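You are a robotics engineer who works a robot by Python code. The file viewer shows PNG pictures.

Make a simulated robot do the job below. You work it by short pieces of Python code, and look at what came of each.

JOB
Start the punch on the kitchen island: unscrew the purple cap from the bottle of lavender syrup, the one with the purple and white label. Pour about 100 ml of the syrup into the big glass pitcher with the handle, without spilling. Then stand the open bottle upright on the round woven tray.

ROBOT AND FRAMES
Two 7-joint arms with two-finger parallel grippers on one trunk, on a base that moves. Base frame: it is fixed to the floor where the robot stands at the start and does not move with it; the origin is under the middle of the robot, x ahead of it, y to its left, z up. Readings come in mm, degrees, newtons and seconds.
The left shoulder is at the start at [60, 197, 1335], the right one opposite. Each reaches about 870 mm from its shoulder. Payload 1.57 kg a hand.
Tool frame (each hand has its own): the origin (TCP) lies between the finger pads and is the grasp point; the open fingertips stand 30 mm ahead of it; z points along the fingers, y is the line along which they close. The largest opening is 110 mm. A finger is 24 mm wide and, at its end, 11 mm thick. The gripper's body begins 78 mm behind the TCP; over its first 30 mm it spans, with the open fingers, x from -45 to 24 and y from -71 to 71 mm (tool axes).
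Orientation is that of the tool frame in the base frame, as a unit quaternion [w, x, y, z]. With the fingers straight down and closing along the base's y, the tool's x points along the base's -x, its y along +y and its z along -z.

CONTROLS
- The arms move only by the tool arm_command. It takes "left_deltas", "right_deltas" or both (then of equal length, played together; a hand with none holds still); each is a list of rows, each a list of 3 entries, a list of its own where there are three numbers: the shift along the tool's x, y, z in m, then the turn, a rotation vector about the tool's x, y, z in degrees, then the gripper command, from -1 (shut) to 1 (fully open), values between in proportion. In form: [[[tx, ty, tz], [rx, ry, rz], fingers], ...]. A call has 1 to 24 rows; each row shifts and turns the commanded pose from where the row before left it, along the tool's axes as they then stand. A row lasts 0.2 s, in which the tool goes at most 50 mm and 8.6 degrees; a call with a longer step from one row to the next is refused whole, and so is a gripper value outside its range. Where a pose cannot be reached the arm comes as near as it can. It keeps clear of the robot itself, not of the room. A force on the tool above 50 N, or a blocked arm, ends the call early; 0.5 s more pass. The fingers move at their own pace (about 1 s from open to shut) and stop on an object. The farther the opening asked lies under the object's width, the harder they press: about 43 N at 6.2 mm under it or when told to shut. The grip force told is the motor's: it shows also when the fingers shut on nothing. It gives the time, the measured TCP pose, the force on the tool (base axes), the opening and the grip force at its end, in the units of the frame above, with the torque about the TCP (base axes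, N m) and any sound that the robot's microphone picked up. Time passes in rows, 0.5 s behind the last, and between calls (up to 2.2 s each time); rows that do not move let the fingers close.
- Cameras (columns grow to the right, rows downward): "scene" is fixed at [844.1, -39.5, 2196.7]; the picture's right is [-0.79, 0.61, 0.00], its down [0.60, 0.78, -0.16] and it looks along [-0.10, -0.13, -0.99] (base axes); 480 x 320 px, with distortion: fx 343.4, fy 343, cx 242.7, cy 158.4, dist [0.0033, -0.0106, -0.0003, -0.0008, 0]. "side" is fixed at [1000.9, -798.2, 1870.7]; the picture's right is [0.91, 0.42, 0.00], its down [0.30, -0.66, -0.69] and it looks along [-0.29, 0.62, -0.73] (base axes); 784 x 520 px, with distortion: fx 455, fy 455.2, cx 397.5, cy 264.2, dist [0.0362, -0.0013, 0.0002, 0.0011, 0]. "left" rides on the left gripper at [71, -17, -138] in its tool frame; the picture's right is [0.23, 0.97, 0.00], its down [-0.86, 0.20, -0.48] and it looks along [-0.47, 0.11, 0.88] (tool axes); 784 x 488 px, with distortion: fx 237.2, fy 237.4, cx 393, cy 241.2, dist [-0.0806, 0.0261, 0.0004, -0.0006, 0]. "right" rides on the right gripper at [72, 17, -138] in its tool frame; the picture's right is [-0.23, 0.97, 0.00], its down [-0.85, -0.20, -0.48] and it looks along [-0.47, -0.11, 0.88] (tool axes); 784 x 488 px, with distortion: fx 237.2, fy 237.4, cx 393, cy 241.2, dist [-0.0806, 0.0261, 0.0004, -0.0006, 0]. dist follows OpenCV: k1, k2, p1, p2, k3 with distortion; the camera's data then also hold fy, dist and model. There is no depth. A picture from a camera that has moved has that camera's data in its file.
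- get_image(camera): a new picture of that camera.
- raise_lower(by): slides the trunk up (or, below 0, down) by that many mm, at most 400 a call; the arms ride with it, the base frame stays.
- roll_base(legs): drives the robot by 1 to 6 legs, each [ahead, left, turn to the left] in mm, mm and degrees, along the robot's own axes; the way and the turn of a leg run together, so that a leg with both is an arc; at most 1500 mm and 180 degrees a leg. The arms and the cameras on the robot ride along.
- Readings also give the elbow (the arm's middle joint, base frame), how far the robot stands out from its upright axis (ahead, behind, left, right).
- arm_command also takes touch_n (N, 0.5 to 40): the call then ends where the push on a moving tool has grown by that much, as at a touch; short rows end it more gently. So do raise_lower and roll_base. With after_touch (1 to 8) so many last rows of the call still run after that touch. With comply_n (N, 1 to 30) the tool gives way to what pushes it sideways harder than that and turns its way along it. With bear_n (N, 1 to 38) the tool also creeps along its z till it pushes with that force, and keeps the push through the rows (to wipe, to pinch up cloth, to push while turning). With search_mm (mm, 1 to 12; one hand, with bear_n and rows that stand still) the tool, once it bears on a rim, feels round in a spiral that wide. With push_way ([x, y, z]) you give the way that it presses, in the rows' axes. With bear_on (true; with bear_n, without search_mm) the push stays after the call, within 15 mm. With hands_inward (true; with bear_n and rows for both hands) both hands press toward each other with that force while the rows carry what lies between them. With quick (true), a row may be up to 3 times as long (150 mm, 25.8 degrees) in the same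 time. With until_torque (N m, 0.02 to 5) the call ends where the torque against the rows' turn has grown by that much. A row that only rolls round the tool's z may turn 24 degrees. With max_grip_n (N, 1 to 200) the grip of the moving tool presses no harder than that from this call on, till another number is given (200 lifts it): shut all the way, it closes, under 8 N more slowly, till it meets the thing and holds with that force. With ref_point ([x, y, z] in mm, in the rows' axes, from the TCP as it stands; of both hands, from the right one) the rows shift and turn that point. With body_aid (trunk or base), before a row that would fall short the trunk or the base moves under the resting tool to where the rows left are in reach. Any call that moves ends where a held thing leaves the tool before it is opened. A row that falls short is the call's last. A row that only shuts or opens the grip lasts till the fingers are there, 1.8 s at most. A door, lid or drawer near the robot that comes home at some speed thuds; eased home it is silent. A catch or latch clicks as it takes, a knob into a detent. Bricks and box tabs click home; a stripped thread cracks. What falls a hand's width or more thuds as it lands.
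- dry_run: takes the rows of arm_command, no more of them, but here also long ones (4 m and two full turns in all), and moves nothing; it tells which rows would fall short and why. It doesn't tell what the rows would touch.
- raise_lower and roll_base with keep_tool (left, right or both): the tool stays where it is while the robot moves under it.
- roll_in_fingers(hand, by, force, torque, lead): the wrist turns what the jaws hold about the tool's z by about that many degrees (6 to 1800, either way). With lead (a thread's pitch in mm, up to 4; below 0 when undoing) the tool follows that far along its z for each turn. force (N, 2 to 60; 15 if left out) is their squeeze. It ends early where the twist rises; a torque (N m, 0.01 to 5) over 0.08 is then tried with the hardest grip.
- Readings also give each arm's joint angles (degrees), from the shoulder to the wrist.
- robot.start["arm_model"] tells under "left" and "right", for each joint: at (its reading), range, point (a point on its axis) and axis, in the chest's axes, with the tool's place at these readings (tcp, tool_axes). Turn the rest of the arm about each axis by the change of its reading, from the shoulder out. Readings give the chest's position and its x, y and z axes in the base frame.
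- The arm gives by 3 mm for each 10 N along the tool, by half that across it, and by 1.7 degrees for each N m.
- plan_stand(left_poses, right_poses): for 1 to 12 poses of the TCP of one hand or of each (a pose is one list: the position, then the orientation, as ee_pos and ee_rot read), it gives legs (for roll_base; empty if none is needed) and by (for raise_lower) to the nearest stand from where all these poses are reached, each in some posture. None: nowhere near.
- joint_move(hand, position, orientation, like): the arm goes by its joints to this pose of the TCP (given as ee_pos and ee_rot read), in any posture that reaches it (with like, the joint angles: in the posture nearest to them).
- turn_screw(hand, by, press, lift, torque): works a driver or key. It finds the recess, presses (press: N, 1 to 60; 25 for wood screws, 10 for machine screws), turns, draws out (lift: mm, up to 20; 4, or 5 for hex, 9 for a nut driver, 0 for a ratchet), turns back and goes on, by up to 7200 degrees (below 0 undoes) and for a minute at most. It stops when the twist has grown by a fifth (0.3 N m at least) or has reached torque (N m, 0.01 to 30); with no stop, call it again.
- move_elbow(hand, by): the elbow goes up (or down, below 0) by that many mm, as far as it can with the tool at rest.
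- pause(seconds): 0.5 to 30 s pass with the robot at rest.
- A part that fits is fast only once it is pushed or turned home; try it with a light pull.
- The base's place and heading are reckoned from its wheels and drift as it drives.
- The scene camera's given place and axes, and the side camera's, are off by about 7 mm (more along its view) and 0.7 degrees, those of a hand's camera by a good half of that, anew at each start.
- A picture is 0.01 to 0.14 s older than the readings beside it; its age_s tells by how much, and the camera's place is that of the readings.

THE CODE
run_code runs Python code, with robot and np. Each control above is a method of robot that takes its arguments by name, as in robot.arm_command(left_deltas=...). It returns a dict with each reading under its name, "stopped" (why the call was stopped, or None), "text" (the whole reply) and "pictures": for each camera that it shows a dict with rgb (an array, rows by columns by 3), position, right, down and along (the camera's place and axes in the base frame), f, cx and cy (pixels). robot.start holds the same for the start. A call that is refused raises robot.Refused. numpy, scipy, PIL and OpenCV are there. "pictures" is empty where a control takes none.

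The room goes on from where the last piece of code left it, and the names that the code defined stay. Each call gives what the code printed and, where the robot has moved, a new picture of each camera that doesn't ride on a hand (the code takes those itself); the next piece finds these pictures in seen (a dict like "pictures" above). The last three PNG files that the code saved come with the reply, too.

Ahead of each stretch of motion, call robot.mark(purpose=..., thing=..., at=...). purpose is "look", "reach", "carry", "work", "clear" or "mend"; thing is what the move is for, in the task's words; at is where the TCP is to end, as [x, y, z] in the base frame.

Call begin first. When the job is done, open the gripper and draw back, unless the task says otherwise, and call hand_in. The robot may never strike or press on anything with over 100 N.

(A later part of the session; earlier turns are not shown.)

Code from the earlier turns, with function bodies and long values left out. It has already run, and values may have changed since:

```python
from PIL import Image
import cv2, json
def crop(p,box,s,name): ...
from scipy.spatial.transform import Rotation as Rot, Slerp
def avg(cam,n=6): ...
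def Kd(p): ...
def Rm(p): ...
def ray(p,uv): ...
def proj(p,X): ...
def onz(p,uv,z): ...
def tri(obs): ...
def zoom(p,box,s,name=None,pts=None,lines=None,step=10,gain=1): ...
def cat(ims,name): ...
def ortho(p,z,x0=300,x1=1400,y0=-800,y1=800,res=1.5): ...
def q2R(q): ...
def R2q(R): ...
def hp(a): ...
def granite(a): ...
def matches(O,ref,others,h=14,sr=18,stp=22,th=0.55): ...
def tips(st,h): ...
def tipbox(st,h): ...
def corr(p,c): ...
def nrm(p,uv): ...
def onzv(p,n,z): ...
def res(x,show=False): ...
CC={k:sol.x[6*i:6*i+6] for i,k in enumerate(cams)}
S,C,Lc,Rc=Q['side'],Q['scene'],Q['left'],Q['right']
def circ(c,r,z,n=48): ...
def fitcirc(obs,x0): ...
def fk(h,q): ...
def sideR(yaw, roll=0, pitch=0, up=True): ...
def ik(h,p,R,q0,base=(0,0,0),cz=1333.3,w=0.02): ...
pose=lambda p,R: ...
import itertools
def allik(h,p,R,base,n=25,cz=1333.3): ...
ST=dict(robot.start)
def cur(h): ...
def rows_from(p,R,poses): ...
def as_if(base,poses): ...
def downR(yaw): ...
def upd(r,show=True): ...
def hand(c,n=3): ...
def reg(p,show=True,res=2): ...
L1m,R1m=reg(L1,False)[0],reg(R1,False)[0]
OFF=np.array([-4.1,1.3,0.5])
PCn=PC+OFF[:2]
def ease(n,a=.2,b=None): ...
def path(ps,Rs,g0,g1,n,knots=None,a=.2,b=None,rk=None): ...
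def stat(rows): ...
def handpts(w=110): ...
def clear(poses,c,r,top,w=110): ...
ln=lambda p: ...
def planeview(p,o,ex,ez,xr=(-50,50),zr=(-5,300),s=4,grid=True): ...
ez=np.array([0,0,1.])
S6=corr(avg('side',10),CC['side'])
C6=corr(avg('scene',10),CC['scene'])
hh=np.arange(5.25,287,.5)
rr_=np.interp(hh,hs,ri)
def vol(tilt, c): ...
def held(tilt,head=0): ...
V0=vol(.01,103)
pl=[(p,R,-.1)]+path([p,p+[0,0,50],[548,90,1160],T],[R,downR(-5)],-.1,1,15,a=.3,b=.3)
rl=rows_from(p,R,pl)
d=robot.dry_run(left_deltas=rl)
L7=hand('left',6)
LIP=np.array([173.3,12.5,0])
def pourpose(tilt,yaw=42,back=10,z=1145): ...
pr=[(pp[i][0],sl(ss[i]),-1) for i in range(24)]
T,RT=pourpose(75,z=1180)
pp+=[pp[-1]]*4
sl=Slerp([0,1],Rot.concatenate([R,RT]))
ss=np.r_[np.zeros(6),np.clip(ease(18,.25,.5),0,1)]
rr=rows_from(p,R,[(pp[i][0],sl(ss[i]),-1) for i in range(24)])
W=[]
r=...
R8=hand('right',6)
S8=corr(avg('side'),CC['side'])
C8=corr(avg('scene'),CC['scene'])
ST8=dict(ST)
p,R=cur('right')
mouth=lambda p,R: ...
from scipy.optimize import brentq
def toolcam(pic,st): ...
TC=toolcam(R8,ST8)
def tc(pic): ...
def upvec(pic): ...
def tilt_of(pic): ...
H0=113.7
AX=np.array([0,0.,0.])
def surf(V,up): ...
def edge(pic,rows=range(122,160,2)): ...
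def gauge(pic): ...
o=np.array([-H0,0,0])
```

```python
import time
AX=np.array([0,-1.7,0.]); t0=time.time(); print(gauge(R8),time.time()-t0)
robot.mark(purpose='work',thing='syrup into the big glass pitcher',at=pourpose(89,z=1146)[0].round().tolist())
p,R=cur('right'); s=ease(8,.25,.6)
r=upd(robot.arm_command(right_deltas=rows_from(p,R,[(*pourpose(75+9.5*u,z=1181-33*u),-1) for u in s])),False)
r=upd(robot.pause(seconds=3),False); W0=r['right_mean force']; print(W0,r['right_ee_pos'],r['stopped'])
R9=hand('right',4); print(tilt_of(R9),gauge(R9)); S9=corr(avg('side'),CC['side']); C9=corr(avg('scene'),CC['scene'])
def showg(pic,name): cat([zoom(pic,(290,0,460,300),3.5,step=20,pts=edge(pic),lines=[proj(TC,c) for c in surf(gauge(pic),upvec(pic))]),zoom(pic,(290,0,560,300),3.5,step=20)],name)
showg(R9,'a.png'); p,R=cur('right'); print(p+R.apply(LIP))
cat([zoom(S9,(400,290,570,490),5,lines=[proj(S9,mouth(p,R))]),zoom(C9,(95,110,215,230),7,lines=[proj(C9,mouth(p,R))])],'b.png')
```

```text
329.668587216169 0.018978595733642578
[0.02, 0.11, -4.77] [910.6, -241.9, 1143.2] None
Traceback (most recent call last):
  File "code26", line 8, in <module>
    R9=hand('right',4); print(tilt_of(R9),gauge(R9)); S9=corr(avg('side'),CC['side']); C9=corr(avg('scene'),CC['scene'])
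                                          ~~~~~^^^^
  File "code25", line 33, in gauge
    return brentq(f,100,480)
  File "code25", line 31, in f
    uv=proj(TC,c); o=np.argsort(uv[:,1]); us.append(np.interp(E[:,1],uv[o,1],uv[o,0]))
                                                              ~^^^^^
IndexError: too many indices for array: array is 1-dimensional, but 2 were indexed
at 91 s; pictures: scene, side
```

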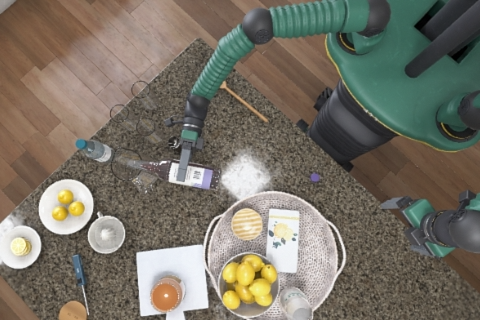

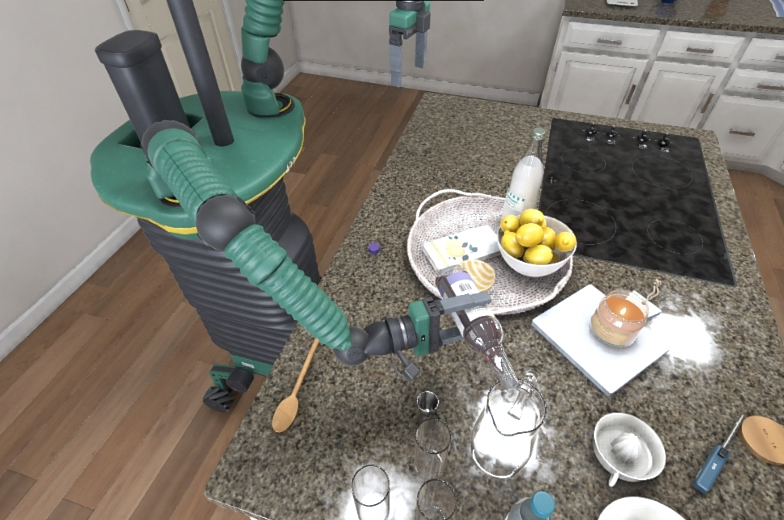

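```python
print(tilt_of(R9)); S9=corr(avg('side'),CC['side']); C9=corr(avg('scene'),CC['scene'])
def showg(pic,name,V): cat([zoom(pic,(290,0,460,300),3.5,step=20,lines=[proj(TC,c) for c in surf(V,upvec(pic))]),zoom(pic,(290,0,560,300),3.5,step=20)],name)
showg(R9,'a.png',330); p,R=cur('right'); print(p+R.apply(LIP))
cat([zoom(S9,(400,290,570,490),5,lines=[proj(S9,mouth(p,R))]),zoom(C9,(95,110,215,230),7,lines=[proj(C9,mouth(p,R))])],'b.png')
```

```text
84.2551155509663
[1026.16507052 -371.57875544 1147.35630403]
at 91 s; pictures: a.png, b.png
```

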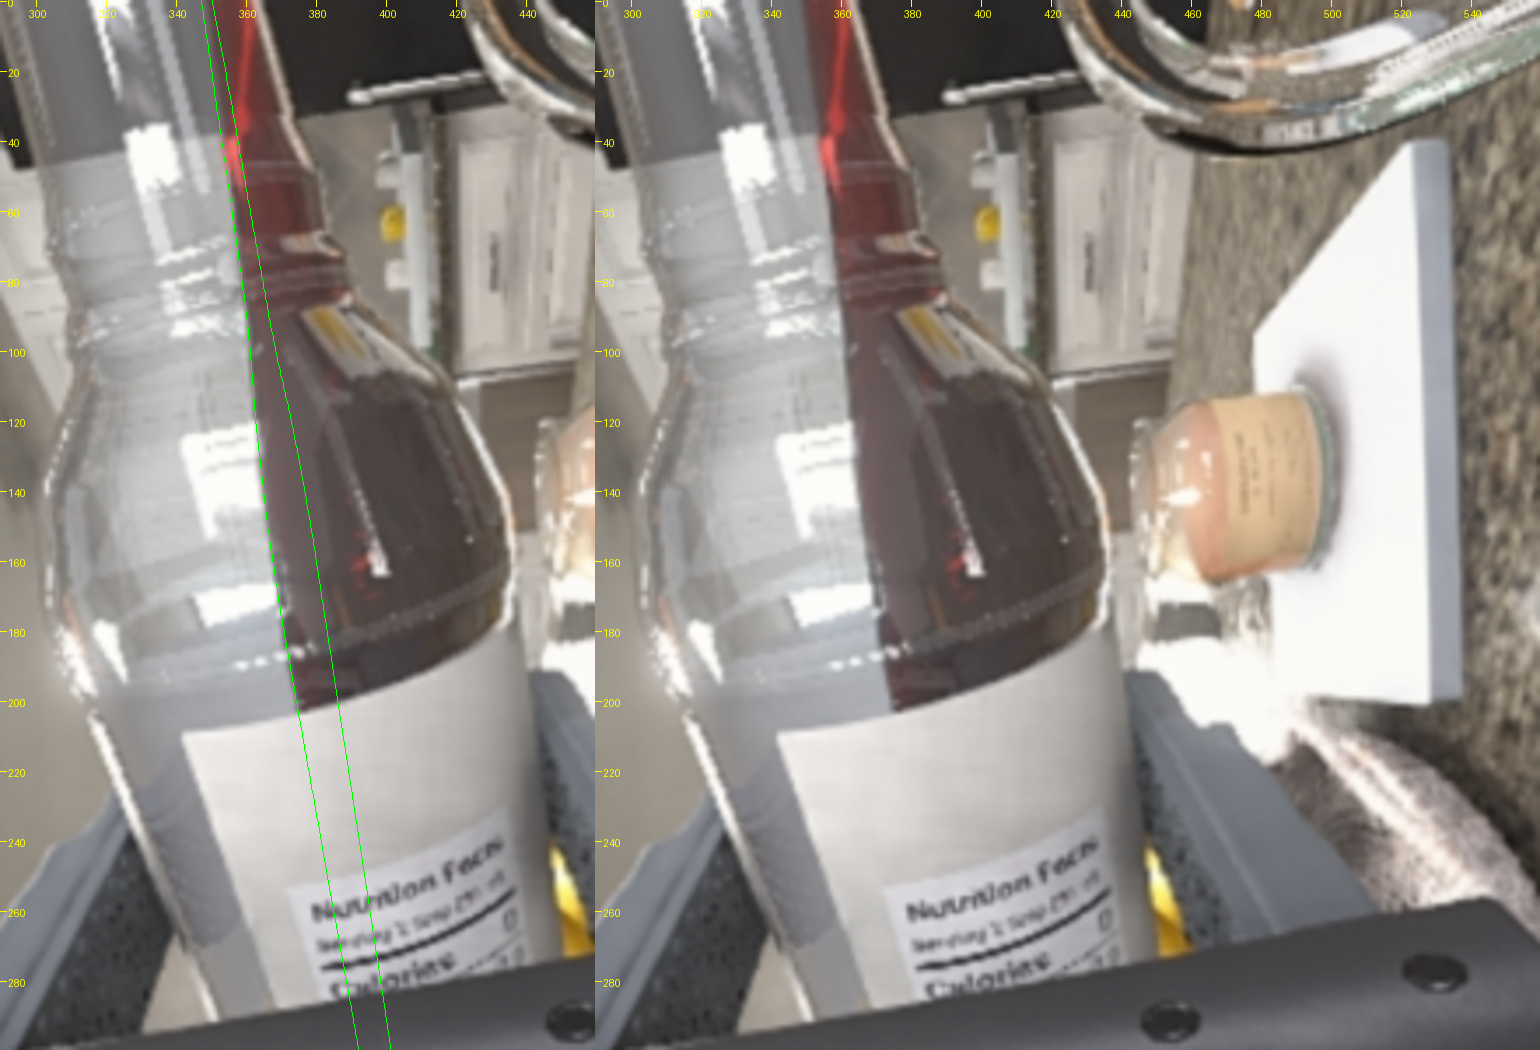

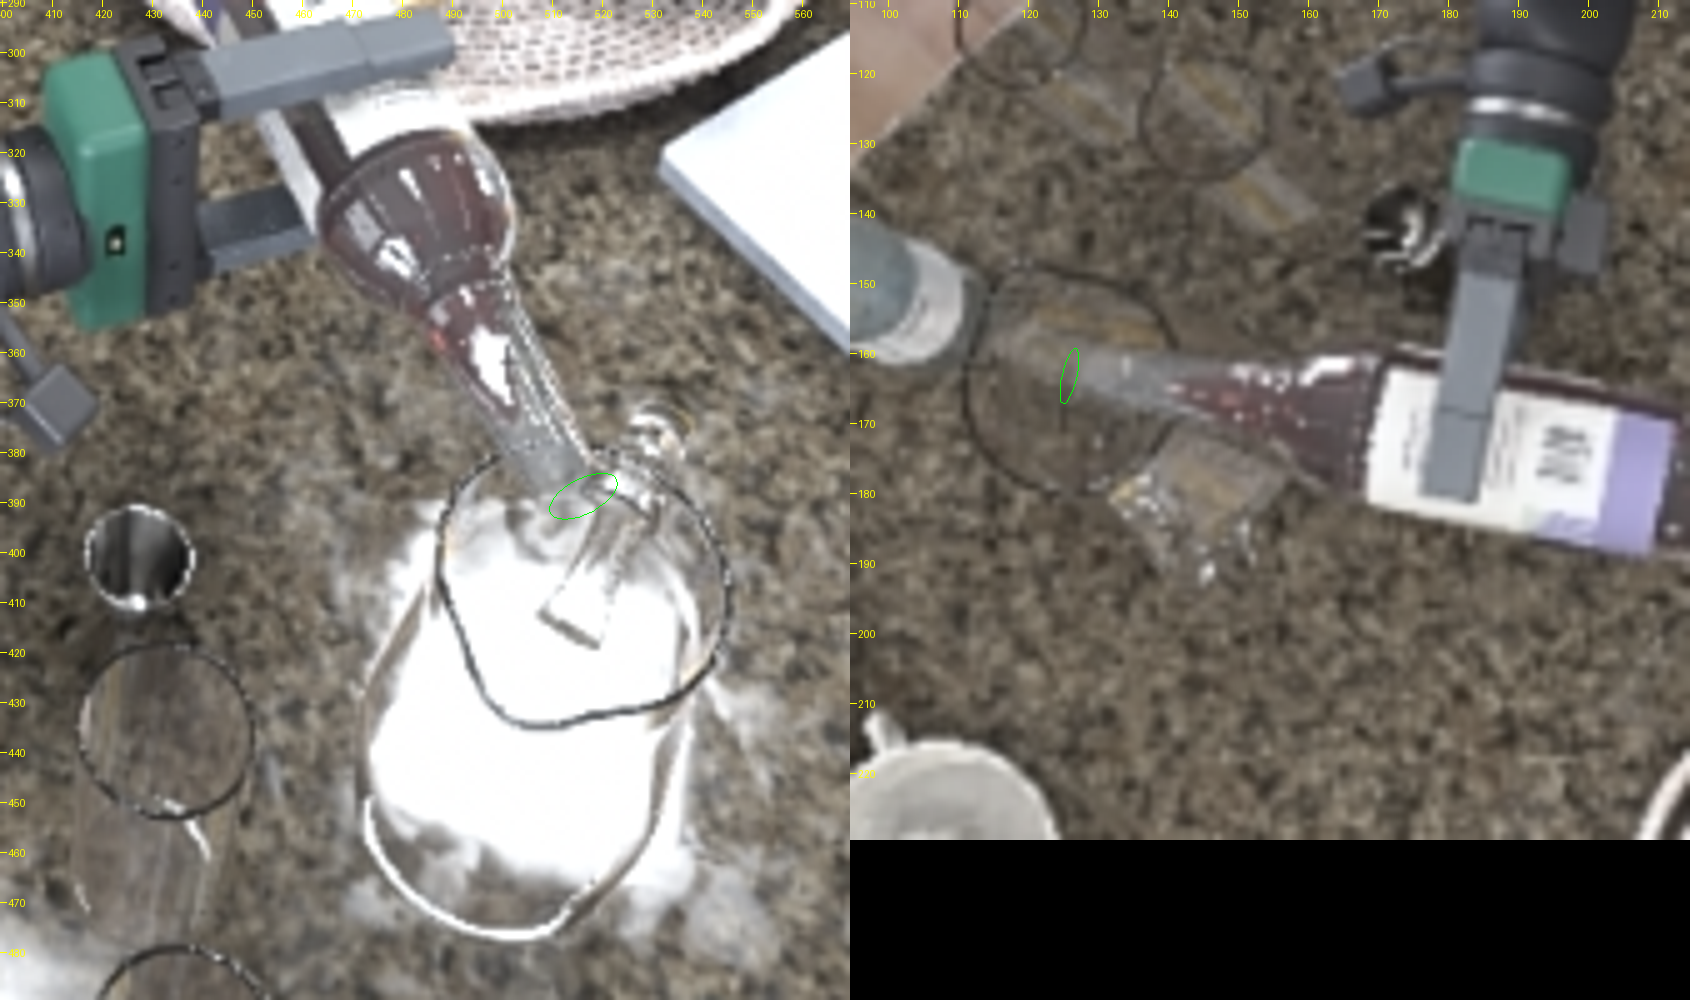

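```python
def edge(pic,rows=(108,111,114,160,163,166,178,180,182,193,195,197)):
    a=cv2.GaussianBlur(pic['rgb'].astype(np.float32),(0,0),.6); m=np.minimum(2*a[...,1]-a[...,0],170); out=[]
    for v in rows:
        s=m[v,345:405]; i=int(np.argmax(s<95))
        if i<4: continue
        th=(np.median(s[max(0,i-7):i-2])+np.median(s[i+2:i+6]))/2; j=i-4+int(np.argmax(s[i-4:i+4]<th))
        if j>0 and s[j-1]>s[j]: out.append((345+j-(th-s[j])/(s[j-1]-s[j]),v))
    return np.array(out)
VS=gauge(R9); print('start',VS); assert 315<VS<345
def look():
    o=robot.get_image(camera='right'); pic=corr(o['pictures']['right'],CC['right'])
    try: v=gauge(pic)
    except Exception: v=np.nan
    return pic,v
def roll(d,n): return upd(robot.arm_command(right_deltas=[[[0,0,0],[0,0,d/n],-1]]*n,ref_point=LIP.tolist()),False)
LOG=[]; done=False
r=roll(89.0-tilt_of(R9),7)
for i in range(8):
    pic,v=look(); LOG.append((ST['clock'],pic,v)); print(ST['clock'],round(tilt_of(pic),2),round(VS-v,1),ST['right_mean force'][2])
    if VS-v>93 or (i>0 and ST['right_mean force'][2]>-2.9):
        roll(-6,3); done=True; break
    r=upd(robot.pause(seconds=.5),False)
print(done)
showg(pic,'a.png',v); Sx=corr(robot.get_image(camera='side')['pictures']['side'],CC['side']); zoom(Sx,(400,290,570,490),5,'b.png')
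```

```text
start 329.3366799390693
92.4 89.33 22.4 -4.77
93.8 89.31 43.3 -4.38
95.3 89.31 57.2 -4.23
96.7 89.31 71.7 -4.28
98.2 89.31 82.2 -3.85
99.6 89.31 88.1 -3.57
101.1 89.31 92.0 -3.46
102.5 89.31 95.0 -3.71
True
at 106 s; pictures: scene, side, a.png, b.png
```

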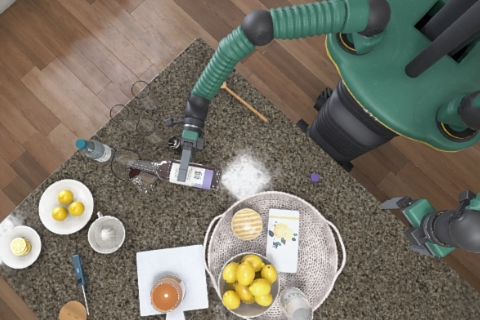

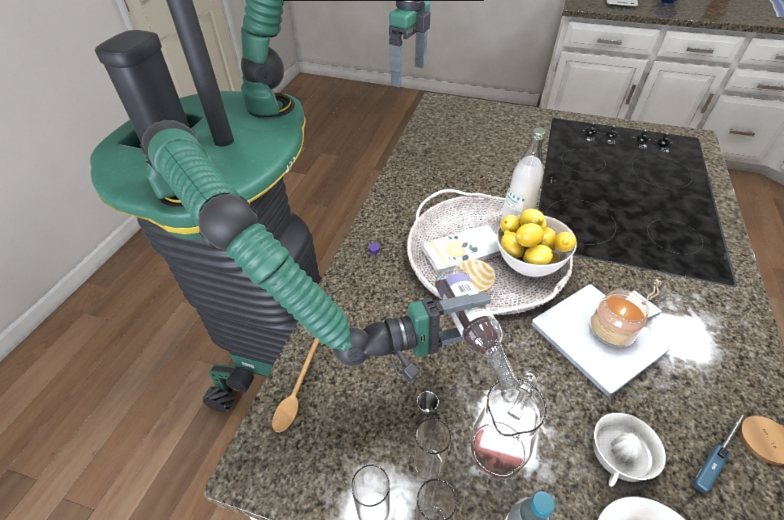

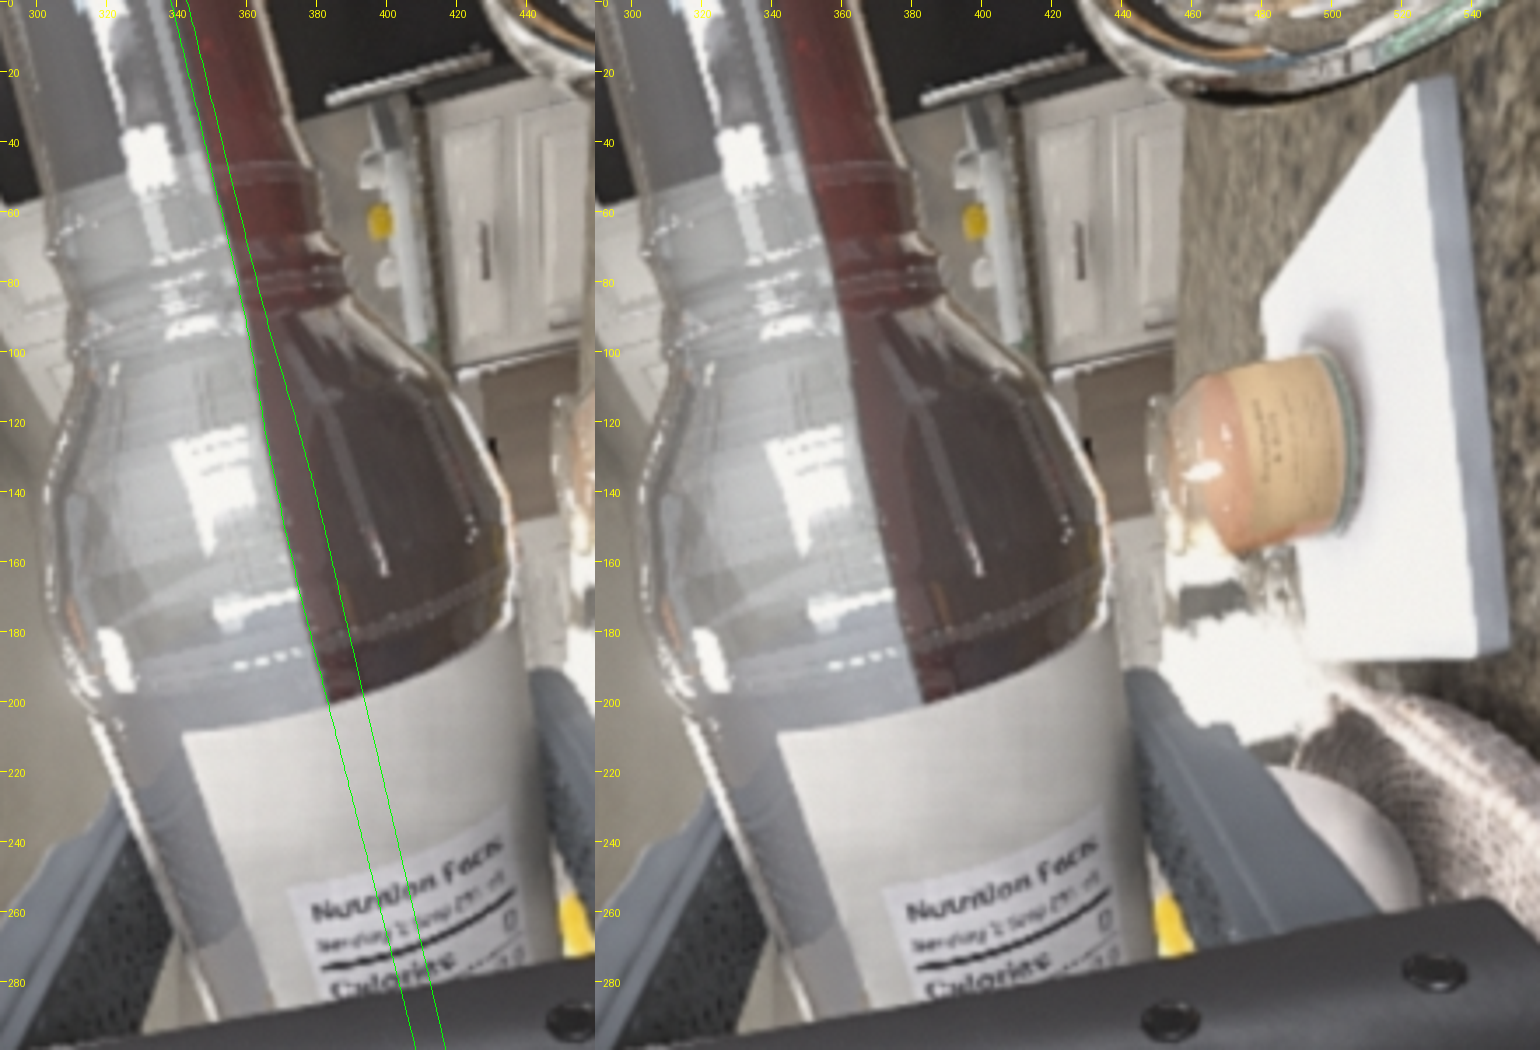

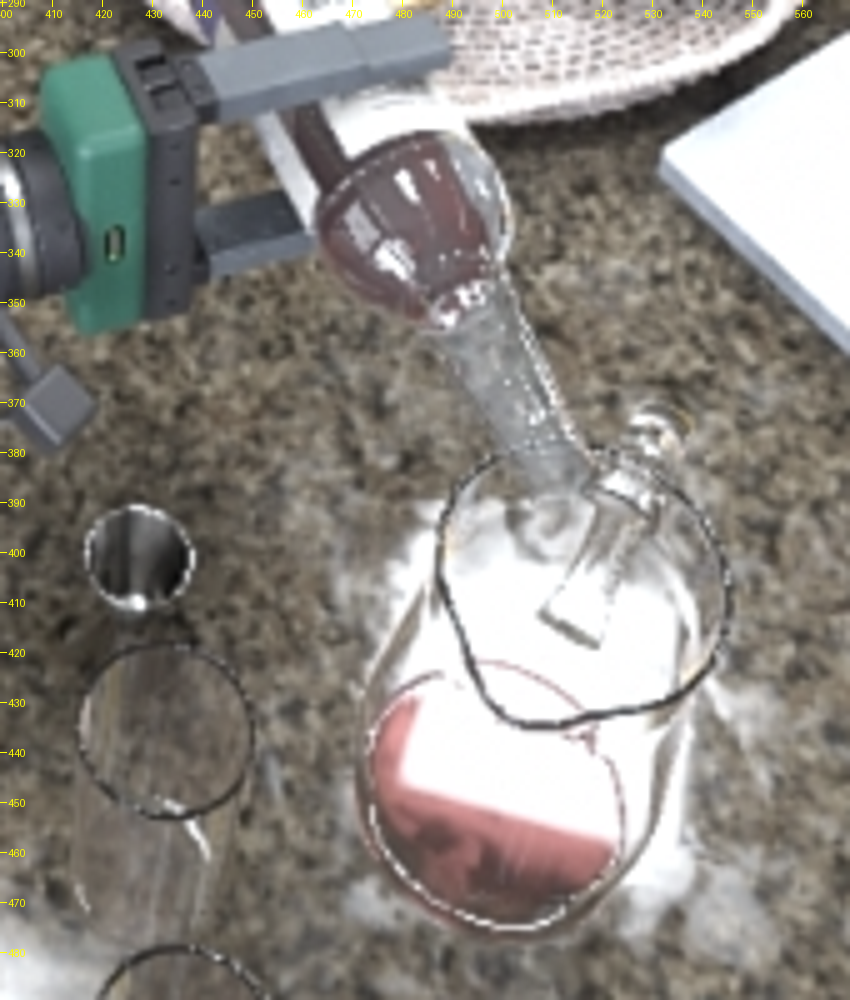

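```python
r=upd(robot.pause(seconds=2.5),False); W1=r['right_mean force']; print(W0,W1)
R10=hand('right',4); v=gauge(R10); print(tilt_of(R10),v,'poured',VS-v); showg(R10,'a.png',v)
# tray floor by plane sweep
L7m=reg(L7)[0]
views=[C6,L7m,L1m,Lc]
def patch(p,c,z,h=14): 
    a=ortho(p,z,x0=c[0]-h,x1=c[0]+h,y0=c[1]-h,y1=c[1]+h,res=1)[0]; g=a.astype(np.float32).mean(2); g=g-cv2.GaussianBlur(g,(0,0),4); return (g-g.mean())/g.std()
TCn=np.array([850,152.5]); n=np.array([-.741,.671])
for rad in(110,125,140,155,170,185,200):
    c=np.round(TCn+rad*n); zs=np.arange(912,956,1.); sc_=[]
    for z in zs:
        ps=[patch(p,c,z) for p in views]; sc_.append(np.mean([(a*b).mean() for a,b in itertools.combinations(ps,2)]))
    print(rad,c,zs[np.argmax(sc_)],round(max(sc_),2))
print('tray handle',tri([(S6,(430,194))  ,(C6,(344,253))]))
cat([zoom(L7m,(300,160,450,310),6,step=20,lines=[proj(L7m,circ([752,240],36.5,924))]),zoom(C6,(255,190,355,320),7,step=20,lines=[proj(C6,circ([752,240],36.5,924))])],'b.png')
```

```text
[0.02, 0.11, -4.77] [-0.17, 0.14, -3.63]
83.26895471187159 229.31416113756828 poured 100.02251880150104
111 0.04 cam shift [ 2.8 -2.1  0.6] rot [0.16 0.04 0.08]
110 [768. 226.] 925.0 0.61
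125 [757. 236.] 924.0 0.64
140 [746. 246.] 925.0 0.64
155 [735. 257.] 926.0 0.6
170 [724. 267.] 926.0 0.57
185 [713. 277.] 925.0 0.61
200 [702. 287.] 926.0 0.63
tray handle (array([631.20760896, 298.61753484, 960.68136779]), [[4.6, 0.7], [2.4, -3.4]])
at 108 s; pictures: scene, side, a.png, b.png
```

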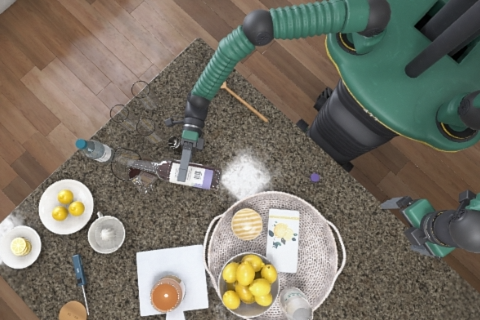

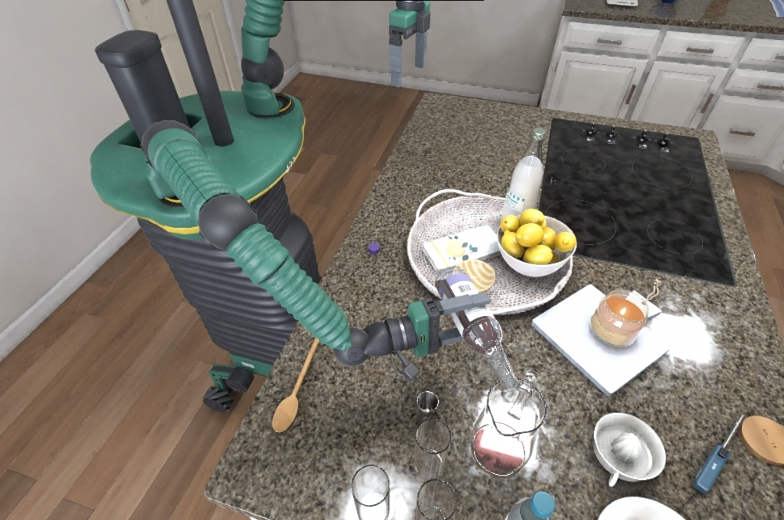

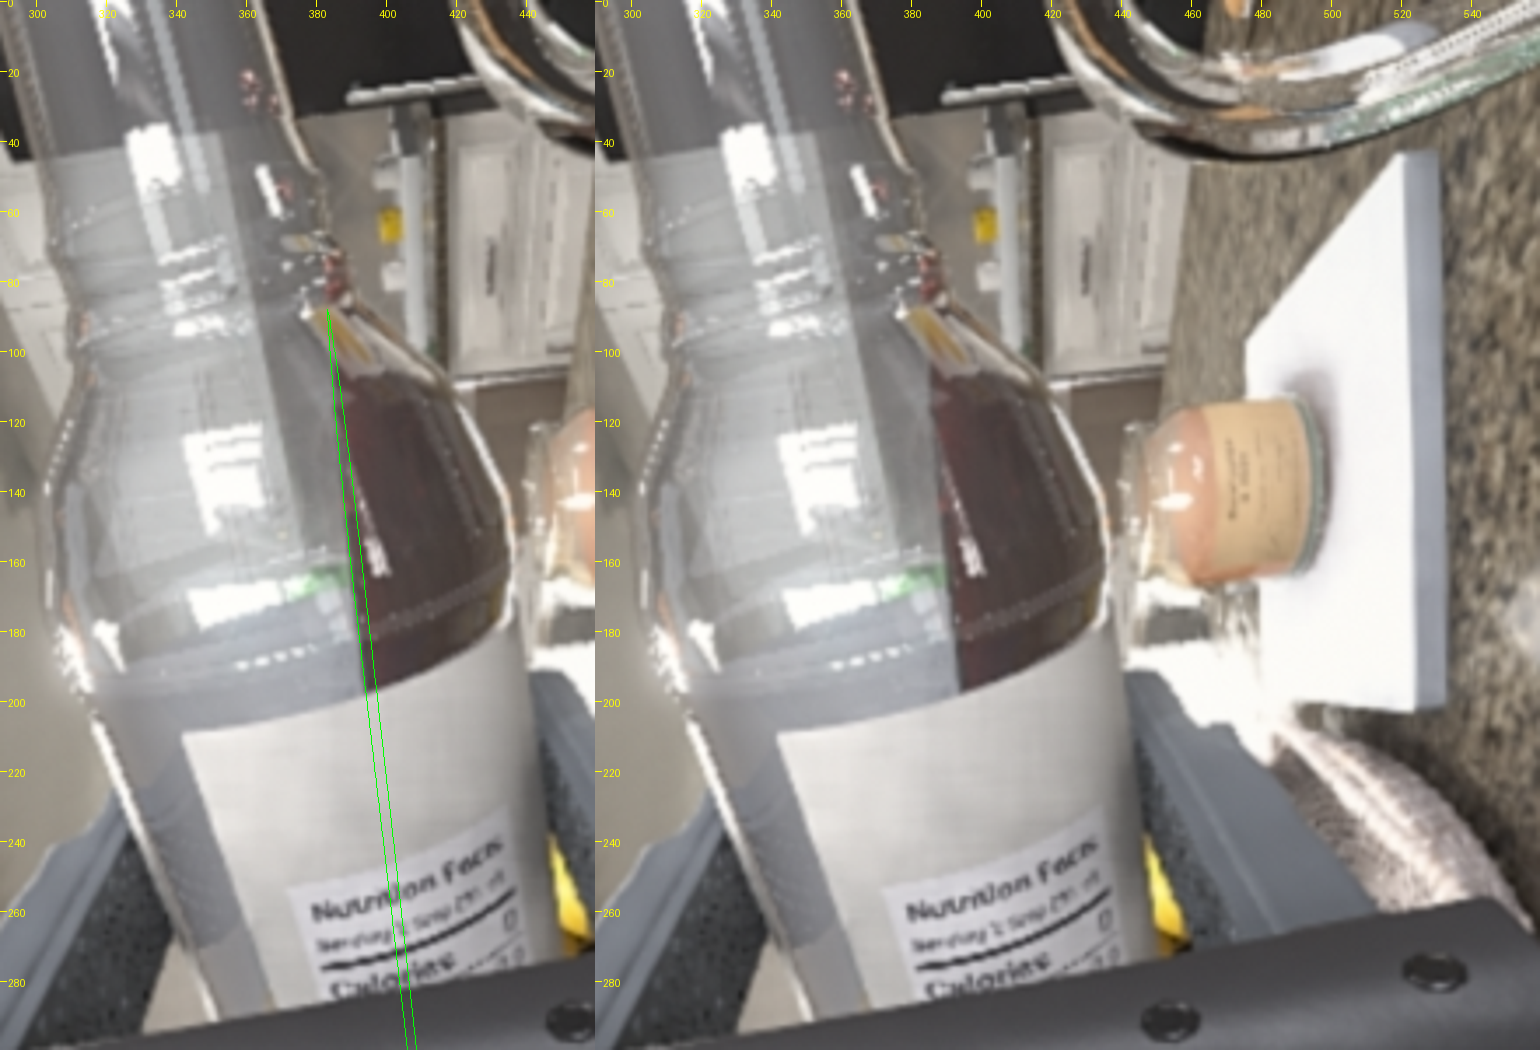

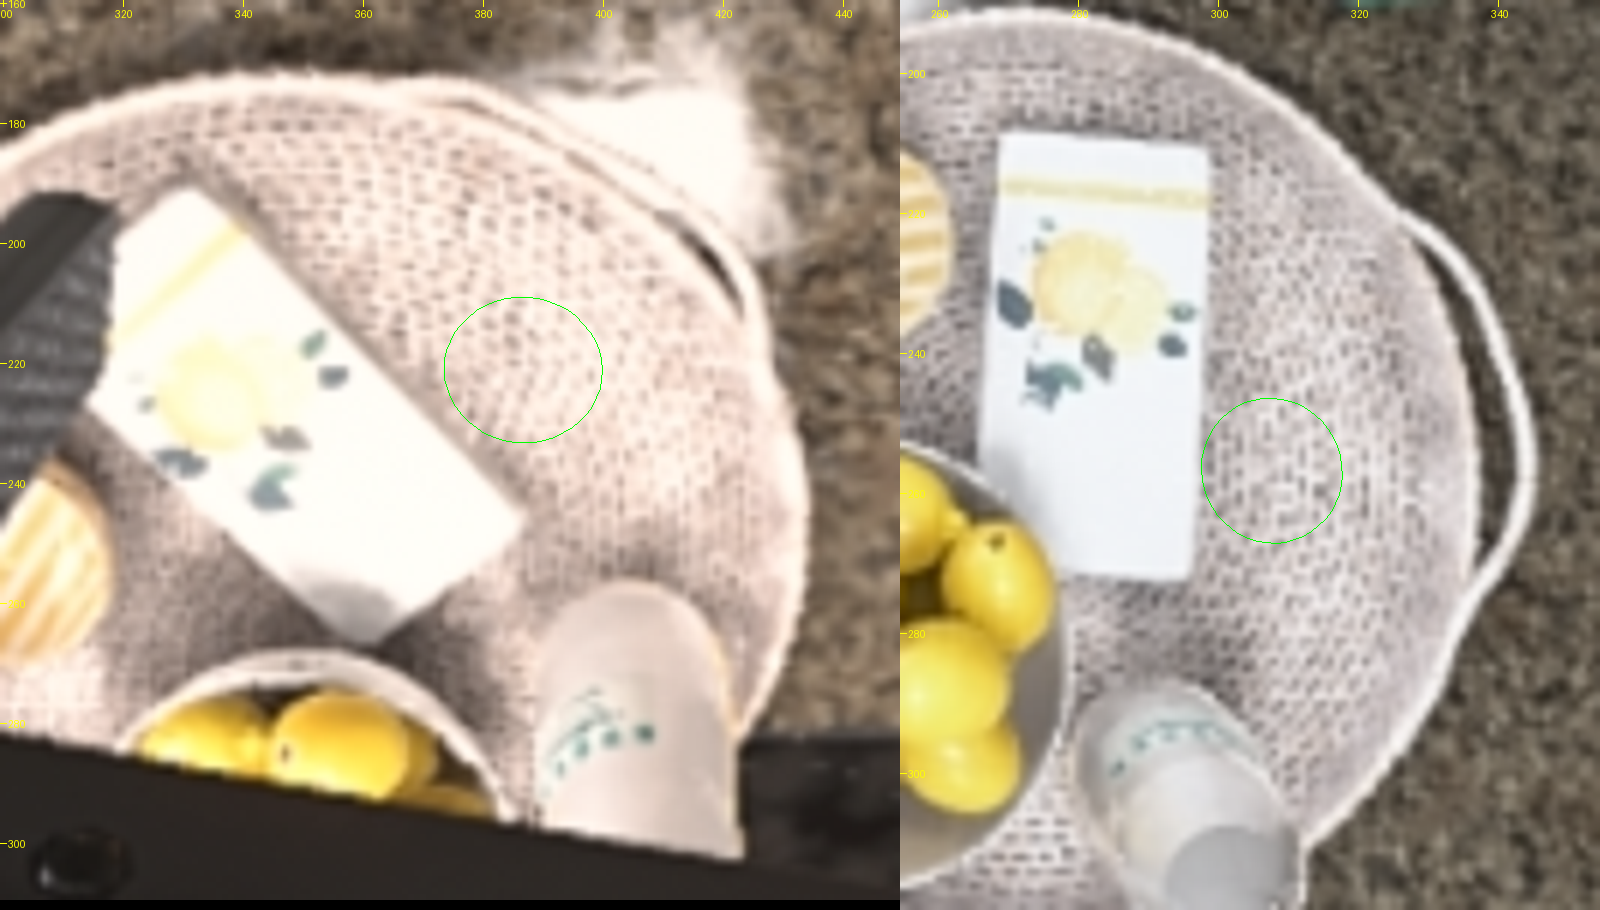

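```python
p,R=cur('right'); T=np.array([738.5,252,1053]); RT=sideR(50)
pp=[(p,R,-1)]*4+path([p,[805,-60,1145],[748,150,1130],[738.5,243,1095],T],[R,RT],-1,-1,20,a=.25,b=.35)
sl=Slerp([0,1],Rot.concatenate([R,RT])); ss=np.r_[np.clip(ease(15,.3,.3),0,1),np.ones(9)]
pr=[(pp[i][0],sl(ss[i]),-1) for i in range(24)]
rr=rows_from(p,R,pr); stat(rr)
obs=[('pitcher',PCn,60,1130),('handle',[1040,-290],25,1110),('jig',[875,-379],22,1003),('glass',[917,-466],35,1066),('tray',[846,154],235,965),('box',[848,8],55,985),('bowl',[963,165],105,1090),('milk',[888,312],45,1250)]
print({nm:clear(pr,c,rad,top,73).min() for nm,c,rad,top in obs})
d=robot.dry_run(right_deltas=rr); print(d['text'])
d2=robot.dry_run(right_deltas=rows_from(p,R,pr[1::2]+[(T-[0,0,18],RT,-1),(T-RT.apply([0,0,110]),RT,1),([600,20,1160],RT,1)])); print(d2['text'])
if d['text'].startswith('every') and d2['text'].startswith('every'):
    robot.mark(purpose='carry',thing='open bottle onto the round woven tray',at=[738,252,1039])
    r=upd(robot.arm_command(right_deltas=rr))
    L11=hand('left'); R11=hand('right'); p,R=cur('right'); print(R.apply([1,0,0]))
    cat([zoom(L11,(280,140,470,320),4,step=20,lines=[proj(L11,circ(p[:2],36.5,925))]),zoom(corr(avg('side'),CC['side']),(370,90,600,300),4,step=20)],'a.png'); Image.fromarray(R11['rgb']).save('b.png')
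```

```text
n 24 max step 42.1 max turn 8.0
{'pitcher': np.float64(83.0), 'handle': np.float64(74.0), 'jig': np.float64(74.0), 'glass': np.float64(61.0), 'tray': np.float64(28.0), 'box': np.float64(105.0), 'bowl': np.float64(61.0), 'milk': np.float64(70.0)}
every row is in reach
every row is in reach
clock: 114.3
left_ee_pos: [558.0, 234.0, 1386.3]
left_ee_rot: [-0.001, 0.044, 0.999, 0.0]
left_contact_force: [-0.2, -0.6, -0.2]
left_wrist_torque: [-0.01, -0.02, -0.01]
left_width: 107.7
left_grip_force: 0.0
left_joint angles: [35.1, 10.7, 37.2, 88.8, -6.5, 82.7, -10.8]
left_elbow: [245.4, 195.3, 1637.8]
right_ee_pos: [738.6, 251.5, 1053.5]
right_ee_rot: [-0.301, 0.64, 0.301, 0.64]
right_contact_force: [1.2, 0.2, -4.4]
right_wrist_torque: [0.01, -0.02, -0.01]
right_width: 72.9
right_grip_force: 42.5
right_joint angles: [-6.1, 94.6, 39.7, 72.1, 143.4, 56.3, -24.8]
right_elbow: [515.7, -140.4, 1282.3]
right joints allow a turn about the tool's z of: [120.0, -100.0]
trunk travel left (down, up): [-830.0, 160.0]
robot x, y, heading: [137.7, -51.9, 8.1]
stands out: [692.0, 315.0, 301.0, 291.0]
chest position: [140.5, -48.5, 1334.6]
chest axes: [[0.9898, 0.1421, -0.003], [-0.1421, 0.9898, -0.0012], [0.0028, 0.0016, 1.0]]
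[-2.77555756e-17  0.00000000e+00  1.00000000e+00]
at 114 s; pictures: scene, side, a.png, b.png
```

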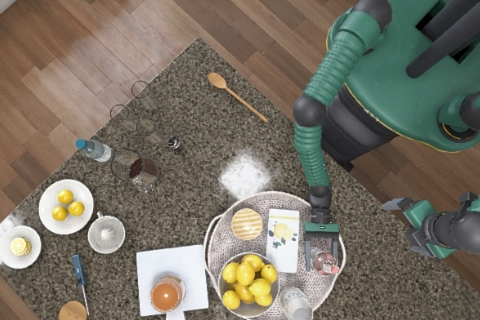

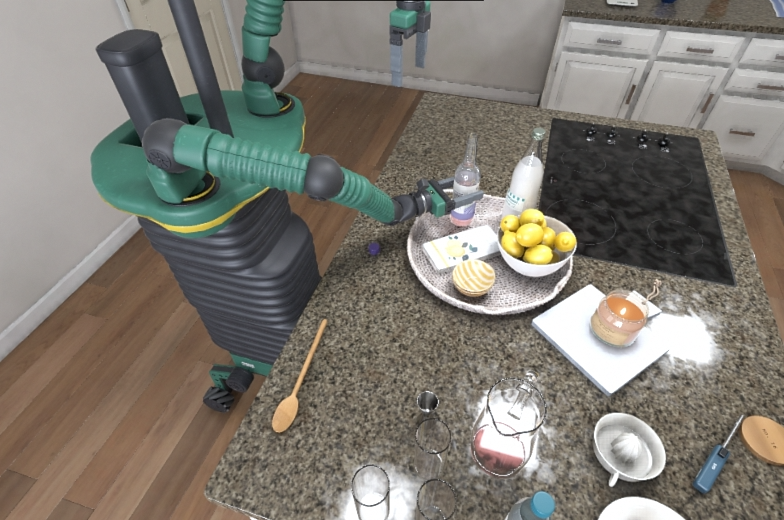

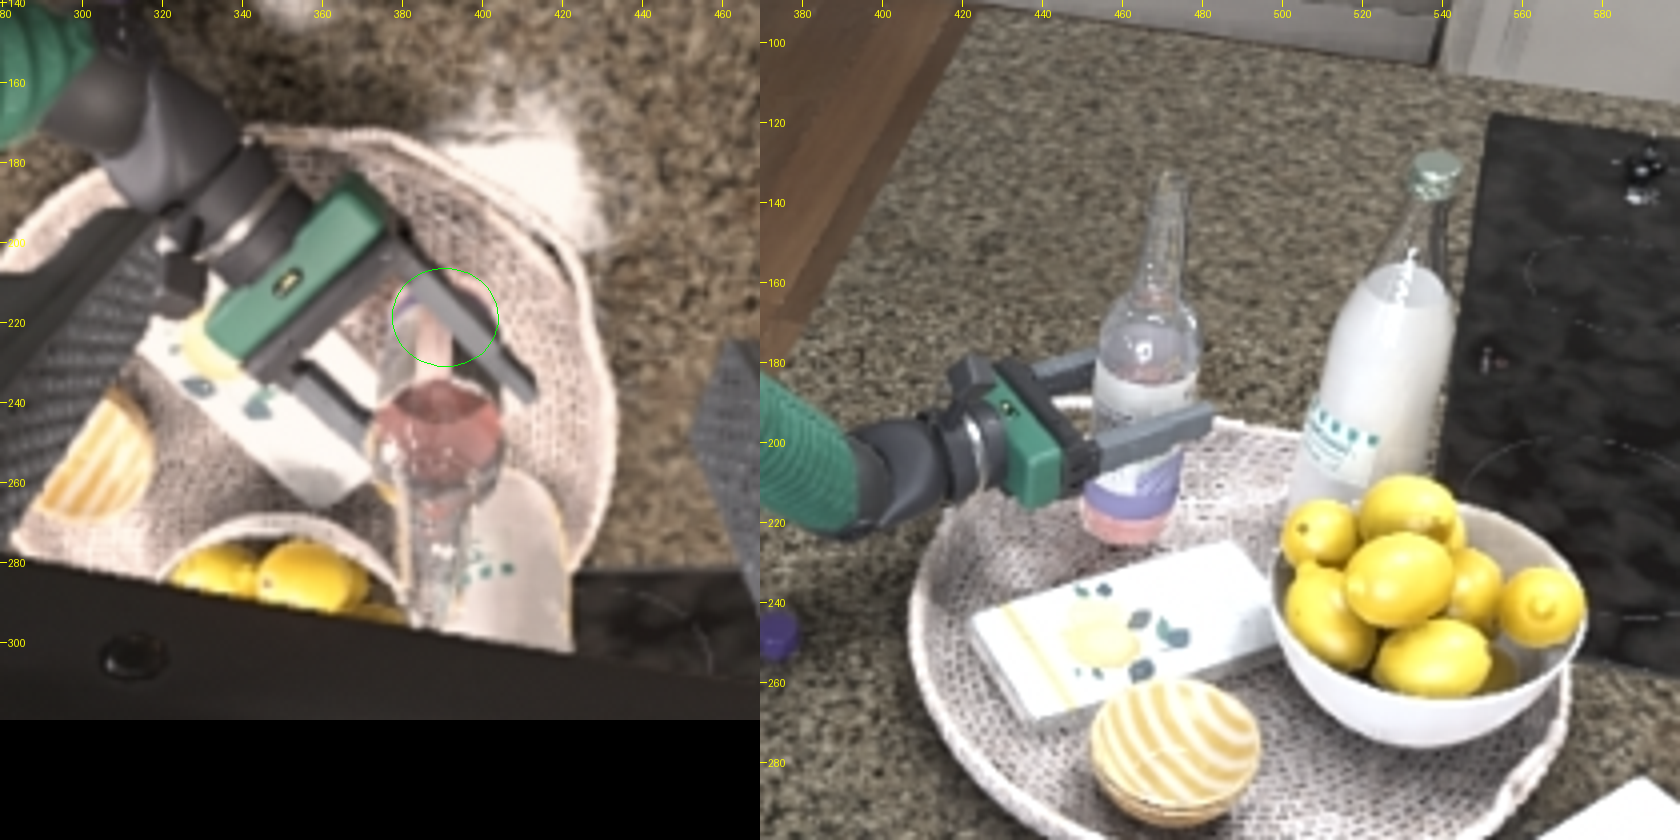

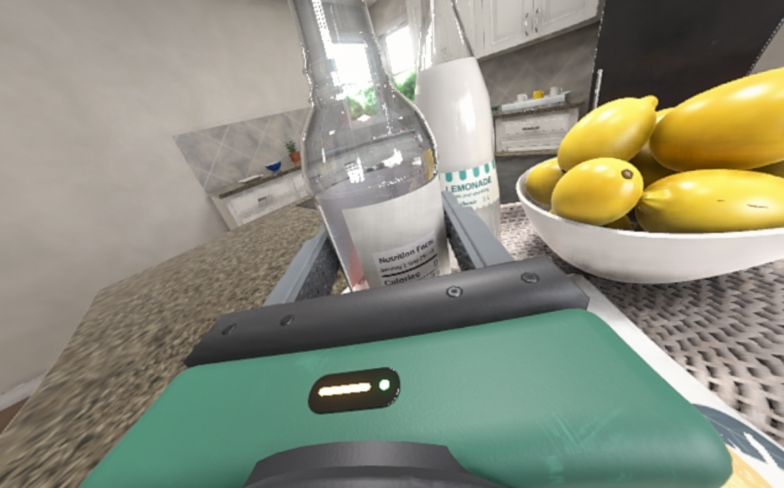

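```python
r=upd(robot.arm_command(right_deltas=[[[-.003,0,0],[0,0,0],-1]]*3+[[[-.0015,0,0],[0,0,0],-1]]*9,touch_n=4))
cat([zoom(corr(avg('side'),CC['side']),(370,90,600,300),4,step=20)],'a.png')
```

```text
clock: 116.4
left_ee_pos: [557.7, 233.9, 1386.3]
left_ee_rot: [-0.001, 0.044, 0.999, 0.0]
left_contact_force: [-0.6, 1.1, -0.7]
left_wrist_torque: [0.0, 0.01, 0.0]
left_width: 107.7
left_grip_force: 0.0
left_joint angles: [35.0, 10.8, 37.2, 88.7, -6.6, 82.7, -10.7]
left_elbow: [247.6, 197.5, 1637.1]
right_ee_pos: [737.9, 252.3, 1041.6]
right_ee_rot: [-0.299, 0.64, 0.301, 0.64]
right_contact_force: [0.7, 0.1, -1.7]
right_wrist_torque: [-0.04, -0.02, -0.02]
right_width: 72.9
right_grip_force: 42.8
right_joint angles: [-6.6, 96.6, 39.4, 69.7, 142.2, 56.2, -23.7]
right_elbow: [512.8, -138.1, 1272.3]
right joints allow a turn about the tool's z of: [120.0, -110.0]
trunk travel left (down, up): [-831.0, 159.0]
robot x, y, heading: [137.6, -51.9, 8.1]
stands out: [692.0, 315.0, 301.0, 291.0]
chest position: [140.5, -47.8, 1334.3]
chest axes: [[0.9898, 0.1421, -0.0025], [-0.1421, 0.9899, -0.0012], [0.0024, 0.0015, 1.0]]
stopped in row 8 (right hand): the force on the tool changed by as much as was asked; the commanded pose now lies on the row's line, as far along as the tool got
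at 116 s; pictures: scene, side, a.png
```

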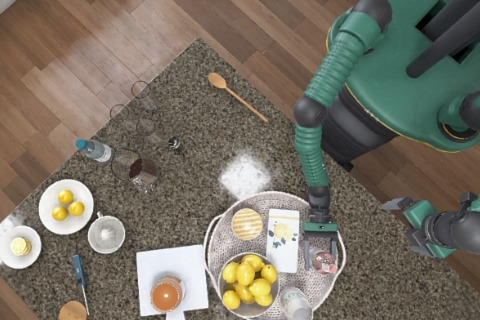

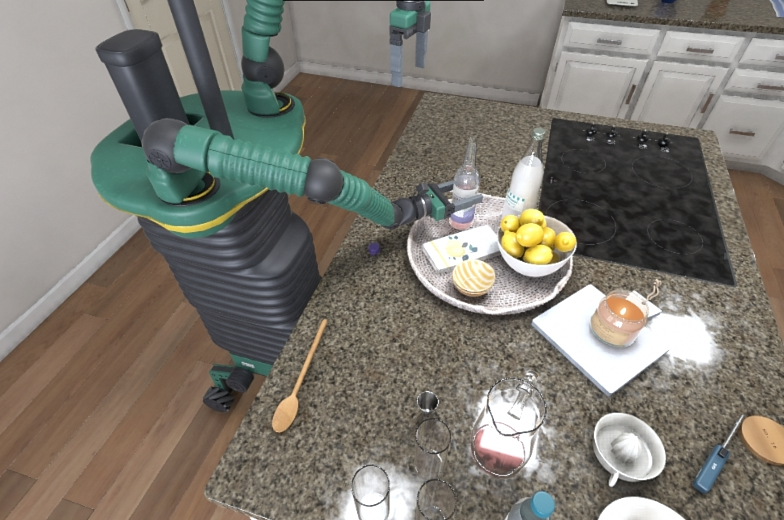

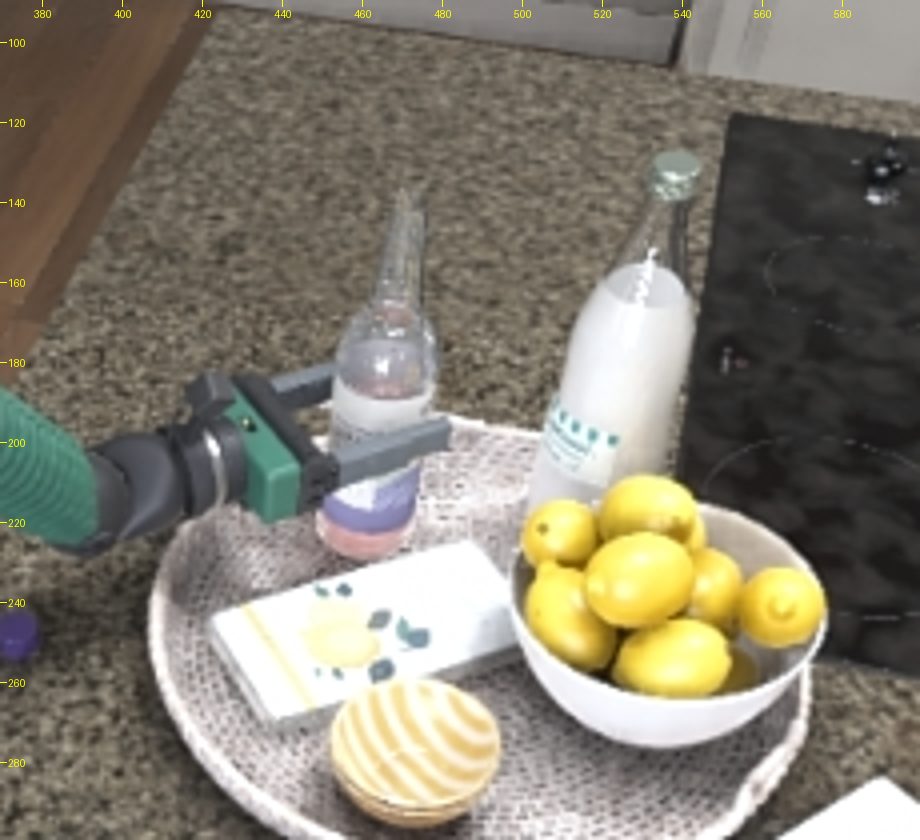

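```python
p,R=cur('right'); z=R.apply([0,0,1]); T=np.array([625,70,1130.])
pr=[(p,R,1)]+path([p,p-45*z+[0,0,4],p-90*z+[0,0,16],T],[R,R],1,1,11,a=.3,b=.3)
rr=rows_from(p,R,pr); stat(rr); print(clear(pr,p[:2],36.5,1215))
d=robot.dry_run(right_deltas=rr); print(d['text'])
if d['text'].startswith('every'):
    robot.mark(purpose='clear',thing='open bottle on the round woven tray',at=T.tolist())
    r=upd(robot.arm_command(right_deltas=rr))
    R12=hand('right',6); S12=corr(avg('side'),CC['side']); C12=corr(avg('scene'),CC['scene'])
    v=p[:2]-R12['position'][:2]; v/=np.linalg.norm(v)
    cat([Image.fromarray(R12['rgb']),planeview(R12,np.r_[p[:2],p[2]-113.7],np.array([v[1],-v[0],0]),ez,zr=(-20,300),s=3)],'a.png')
    cat([zoom(S,(340,110,700,520),2.3,step=50),zoom(S12,(340,110,700,520),2.3,step=50)],'b.png')
    cat([zoom(C,(50,60,360,320),2.7,step=50),zoom(C12,(50,60,360,320),2.7,step=50)],'c.png')
```

```text
n 12 max step 30.8 max turn 0.0
[ 19.  19.  19.  20.  32.  52.  73.  95. 118. 134. 144. 148.]
every row is in reach
clock: 120.4
left_ee_pos: [559.1, 232.1, 1386.3]
left_ee_rot: [-0.001, 0.044, 0.999, 0.001]
left_contact_force: [0.3, -0.4, -0.2]
left_wrist_torque: [0.01, 0.02, -0.03]
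left_width: 107.7
left_grip_force: 0.0
left_joint angles: [35.0, 10.8, 37.2, 88.8, -6.6, 82.6, -10.7]
left_elbow: [245.0, 196.8, 1637.1]
right_ee_pos: [624.1, 67.9, 1128.3]
right_ee_rot: [-0.3, 0.64, 0.3, 0.641]
right_contact_force: [0.1, -0.2, -0.3]
right_wrist_torque: [-0.01, 0.01, -0.01]
right_width: 110.0
right_grip_force: 0.1
right_joint angles: [19.5, 74.7, 32.5, 127.1, 136.7, 79.6, -34.9]
right_elbow: [530.2, -278.8, 1388.0]
right joints allow a turn about the tool's z of: [240.0, -170.0]
trunk travel left (down, up): [-831.0, 159.0]
robot x, y, heading: [137.7, -51.9, 8.1]
stands out: [566.0, 315.0, 301.0, 351.0]
chest position: [139.9, -49.6, 1335.6]
chest axes: [[0.9898, 0.1421, -0.0022], [-0.1421, 0.9899, -0.0002], [0.0022, 0.0005, 1.0]]
at 120 s; pictures: scene, side, a.png, b.png, c.png
```

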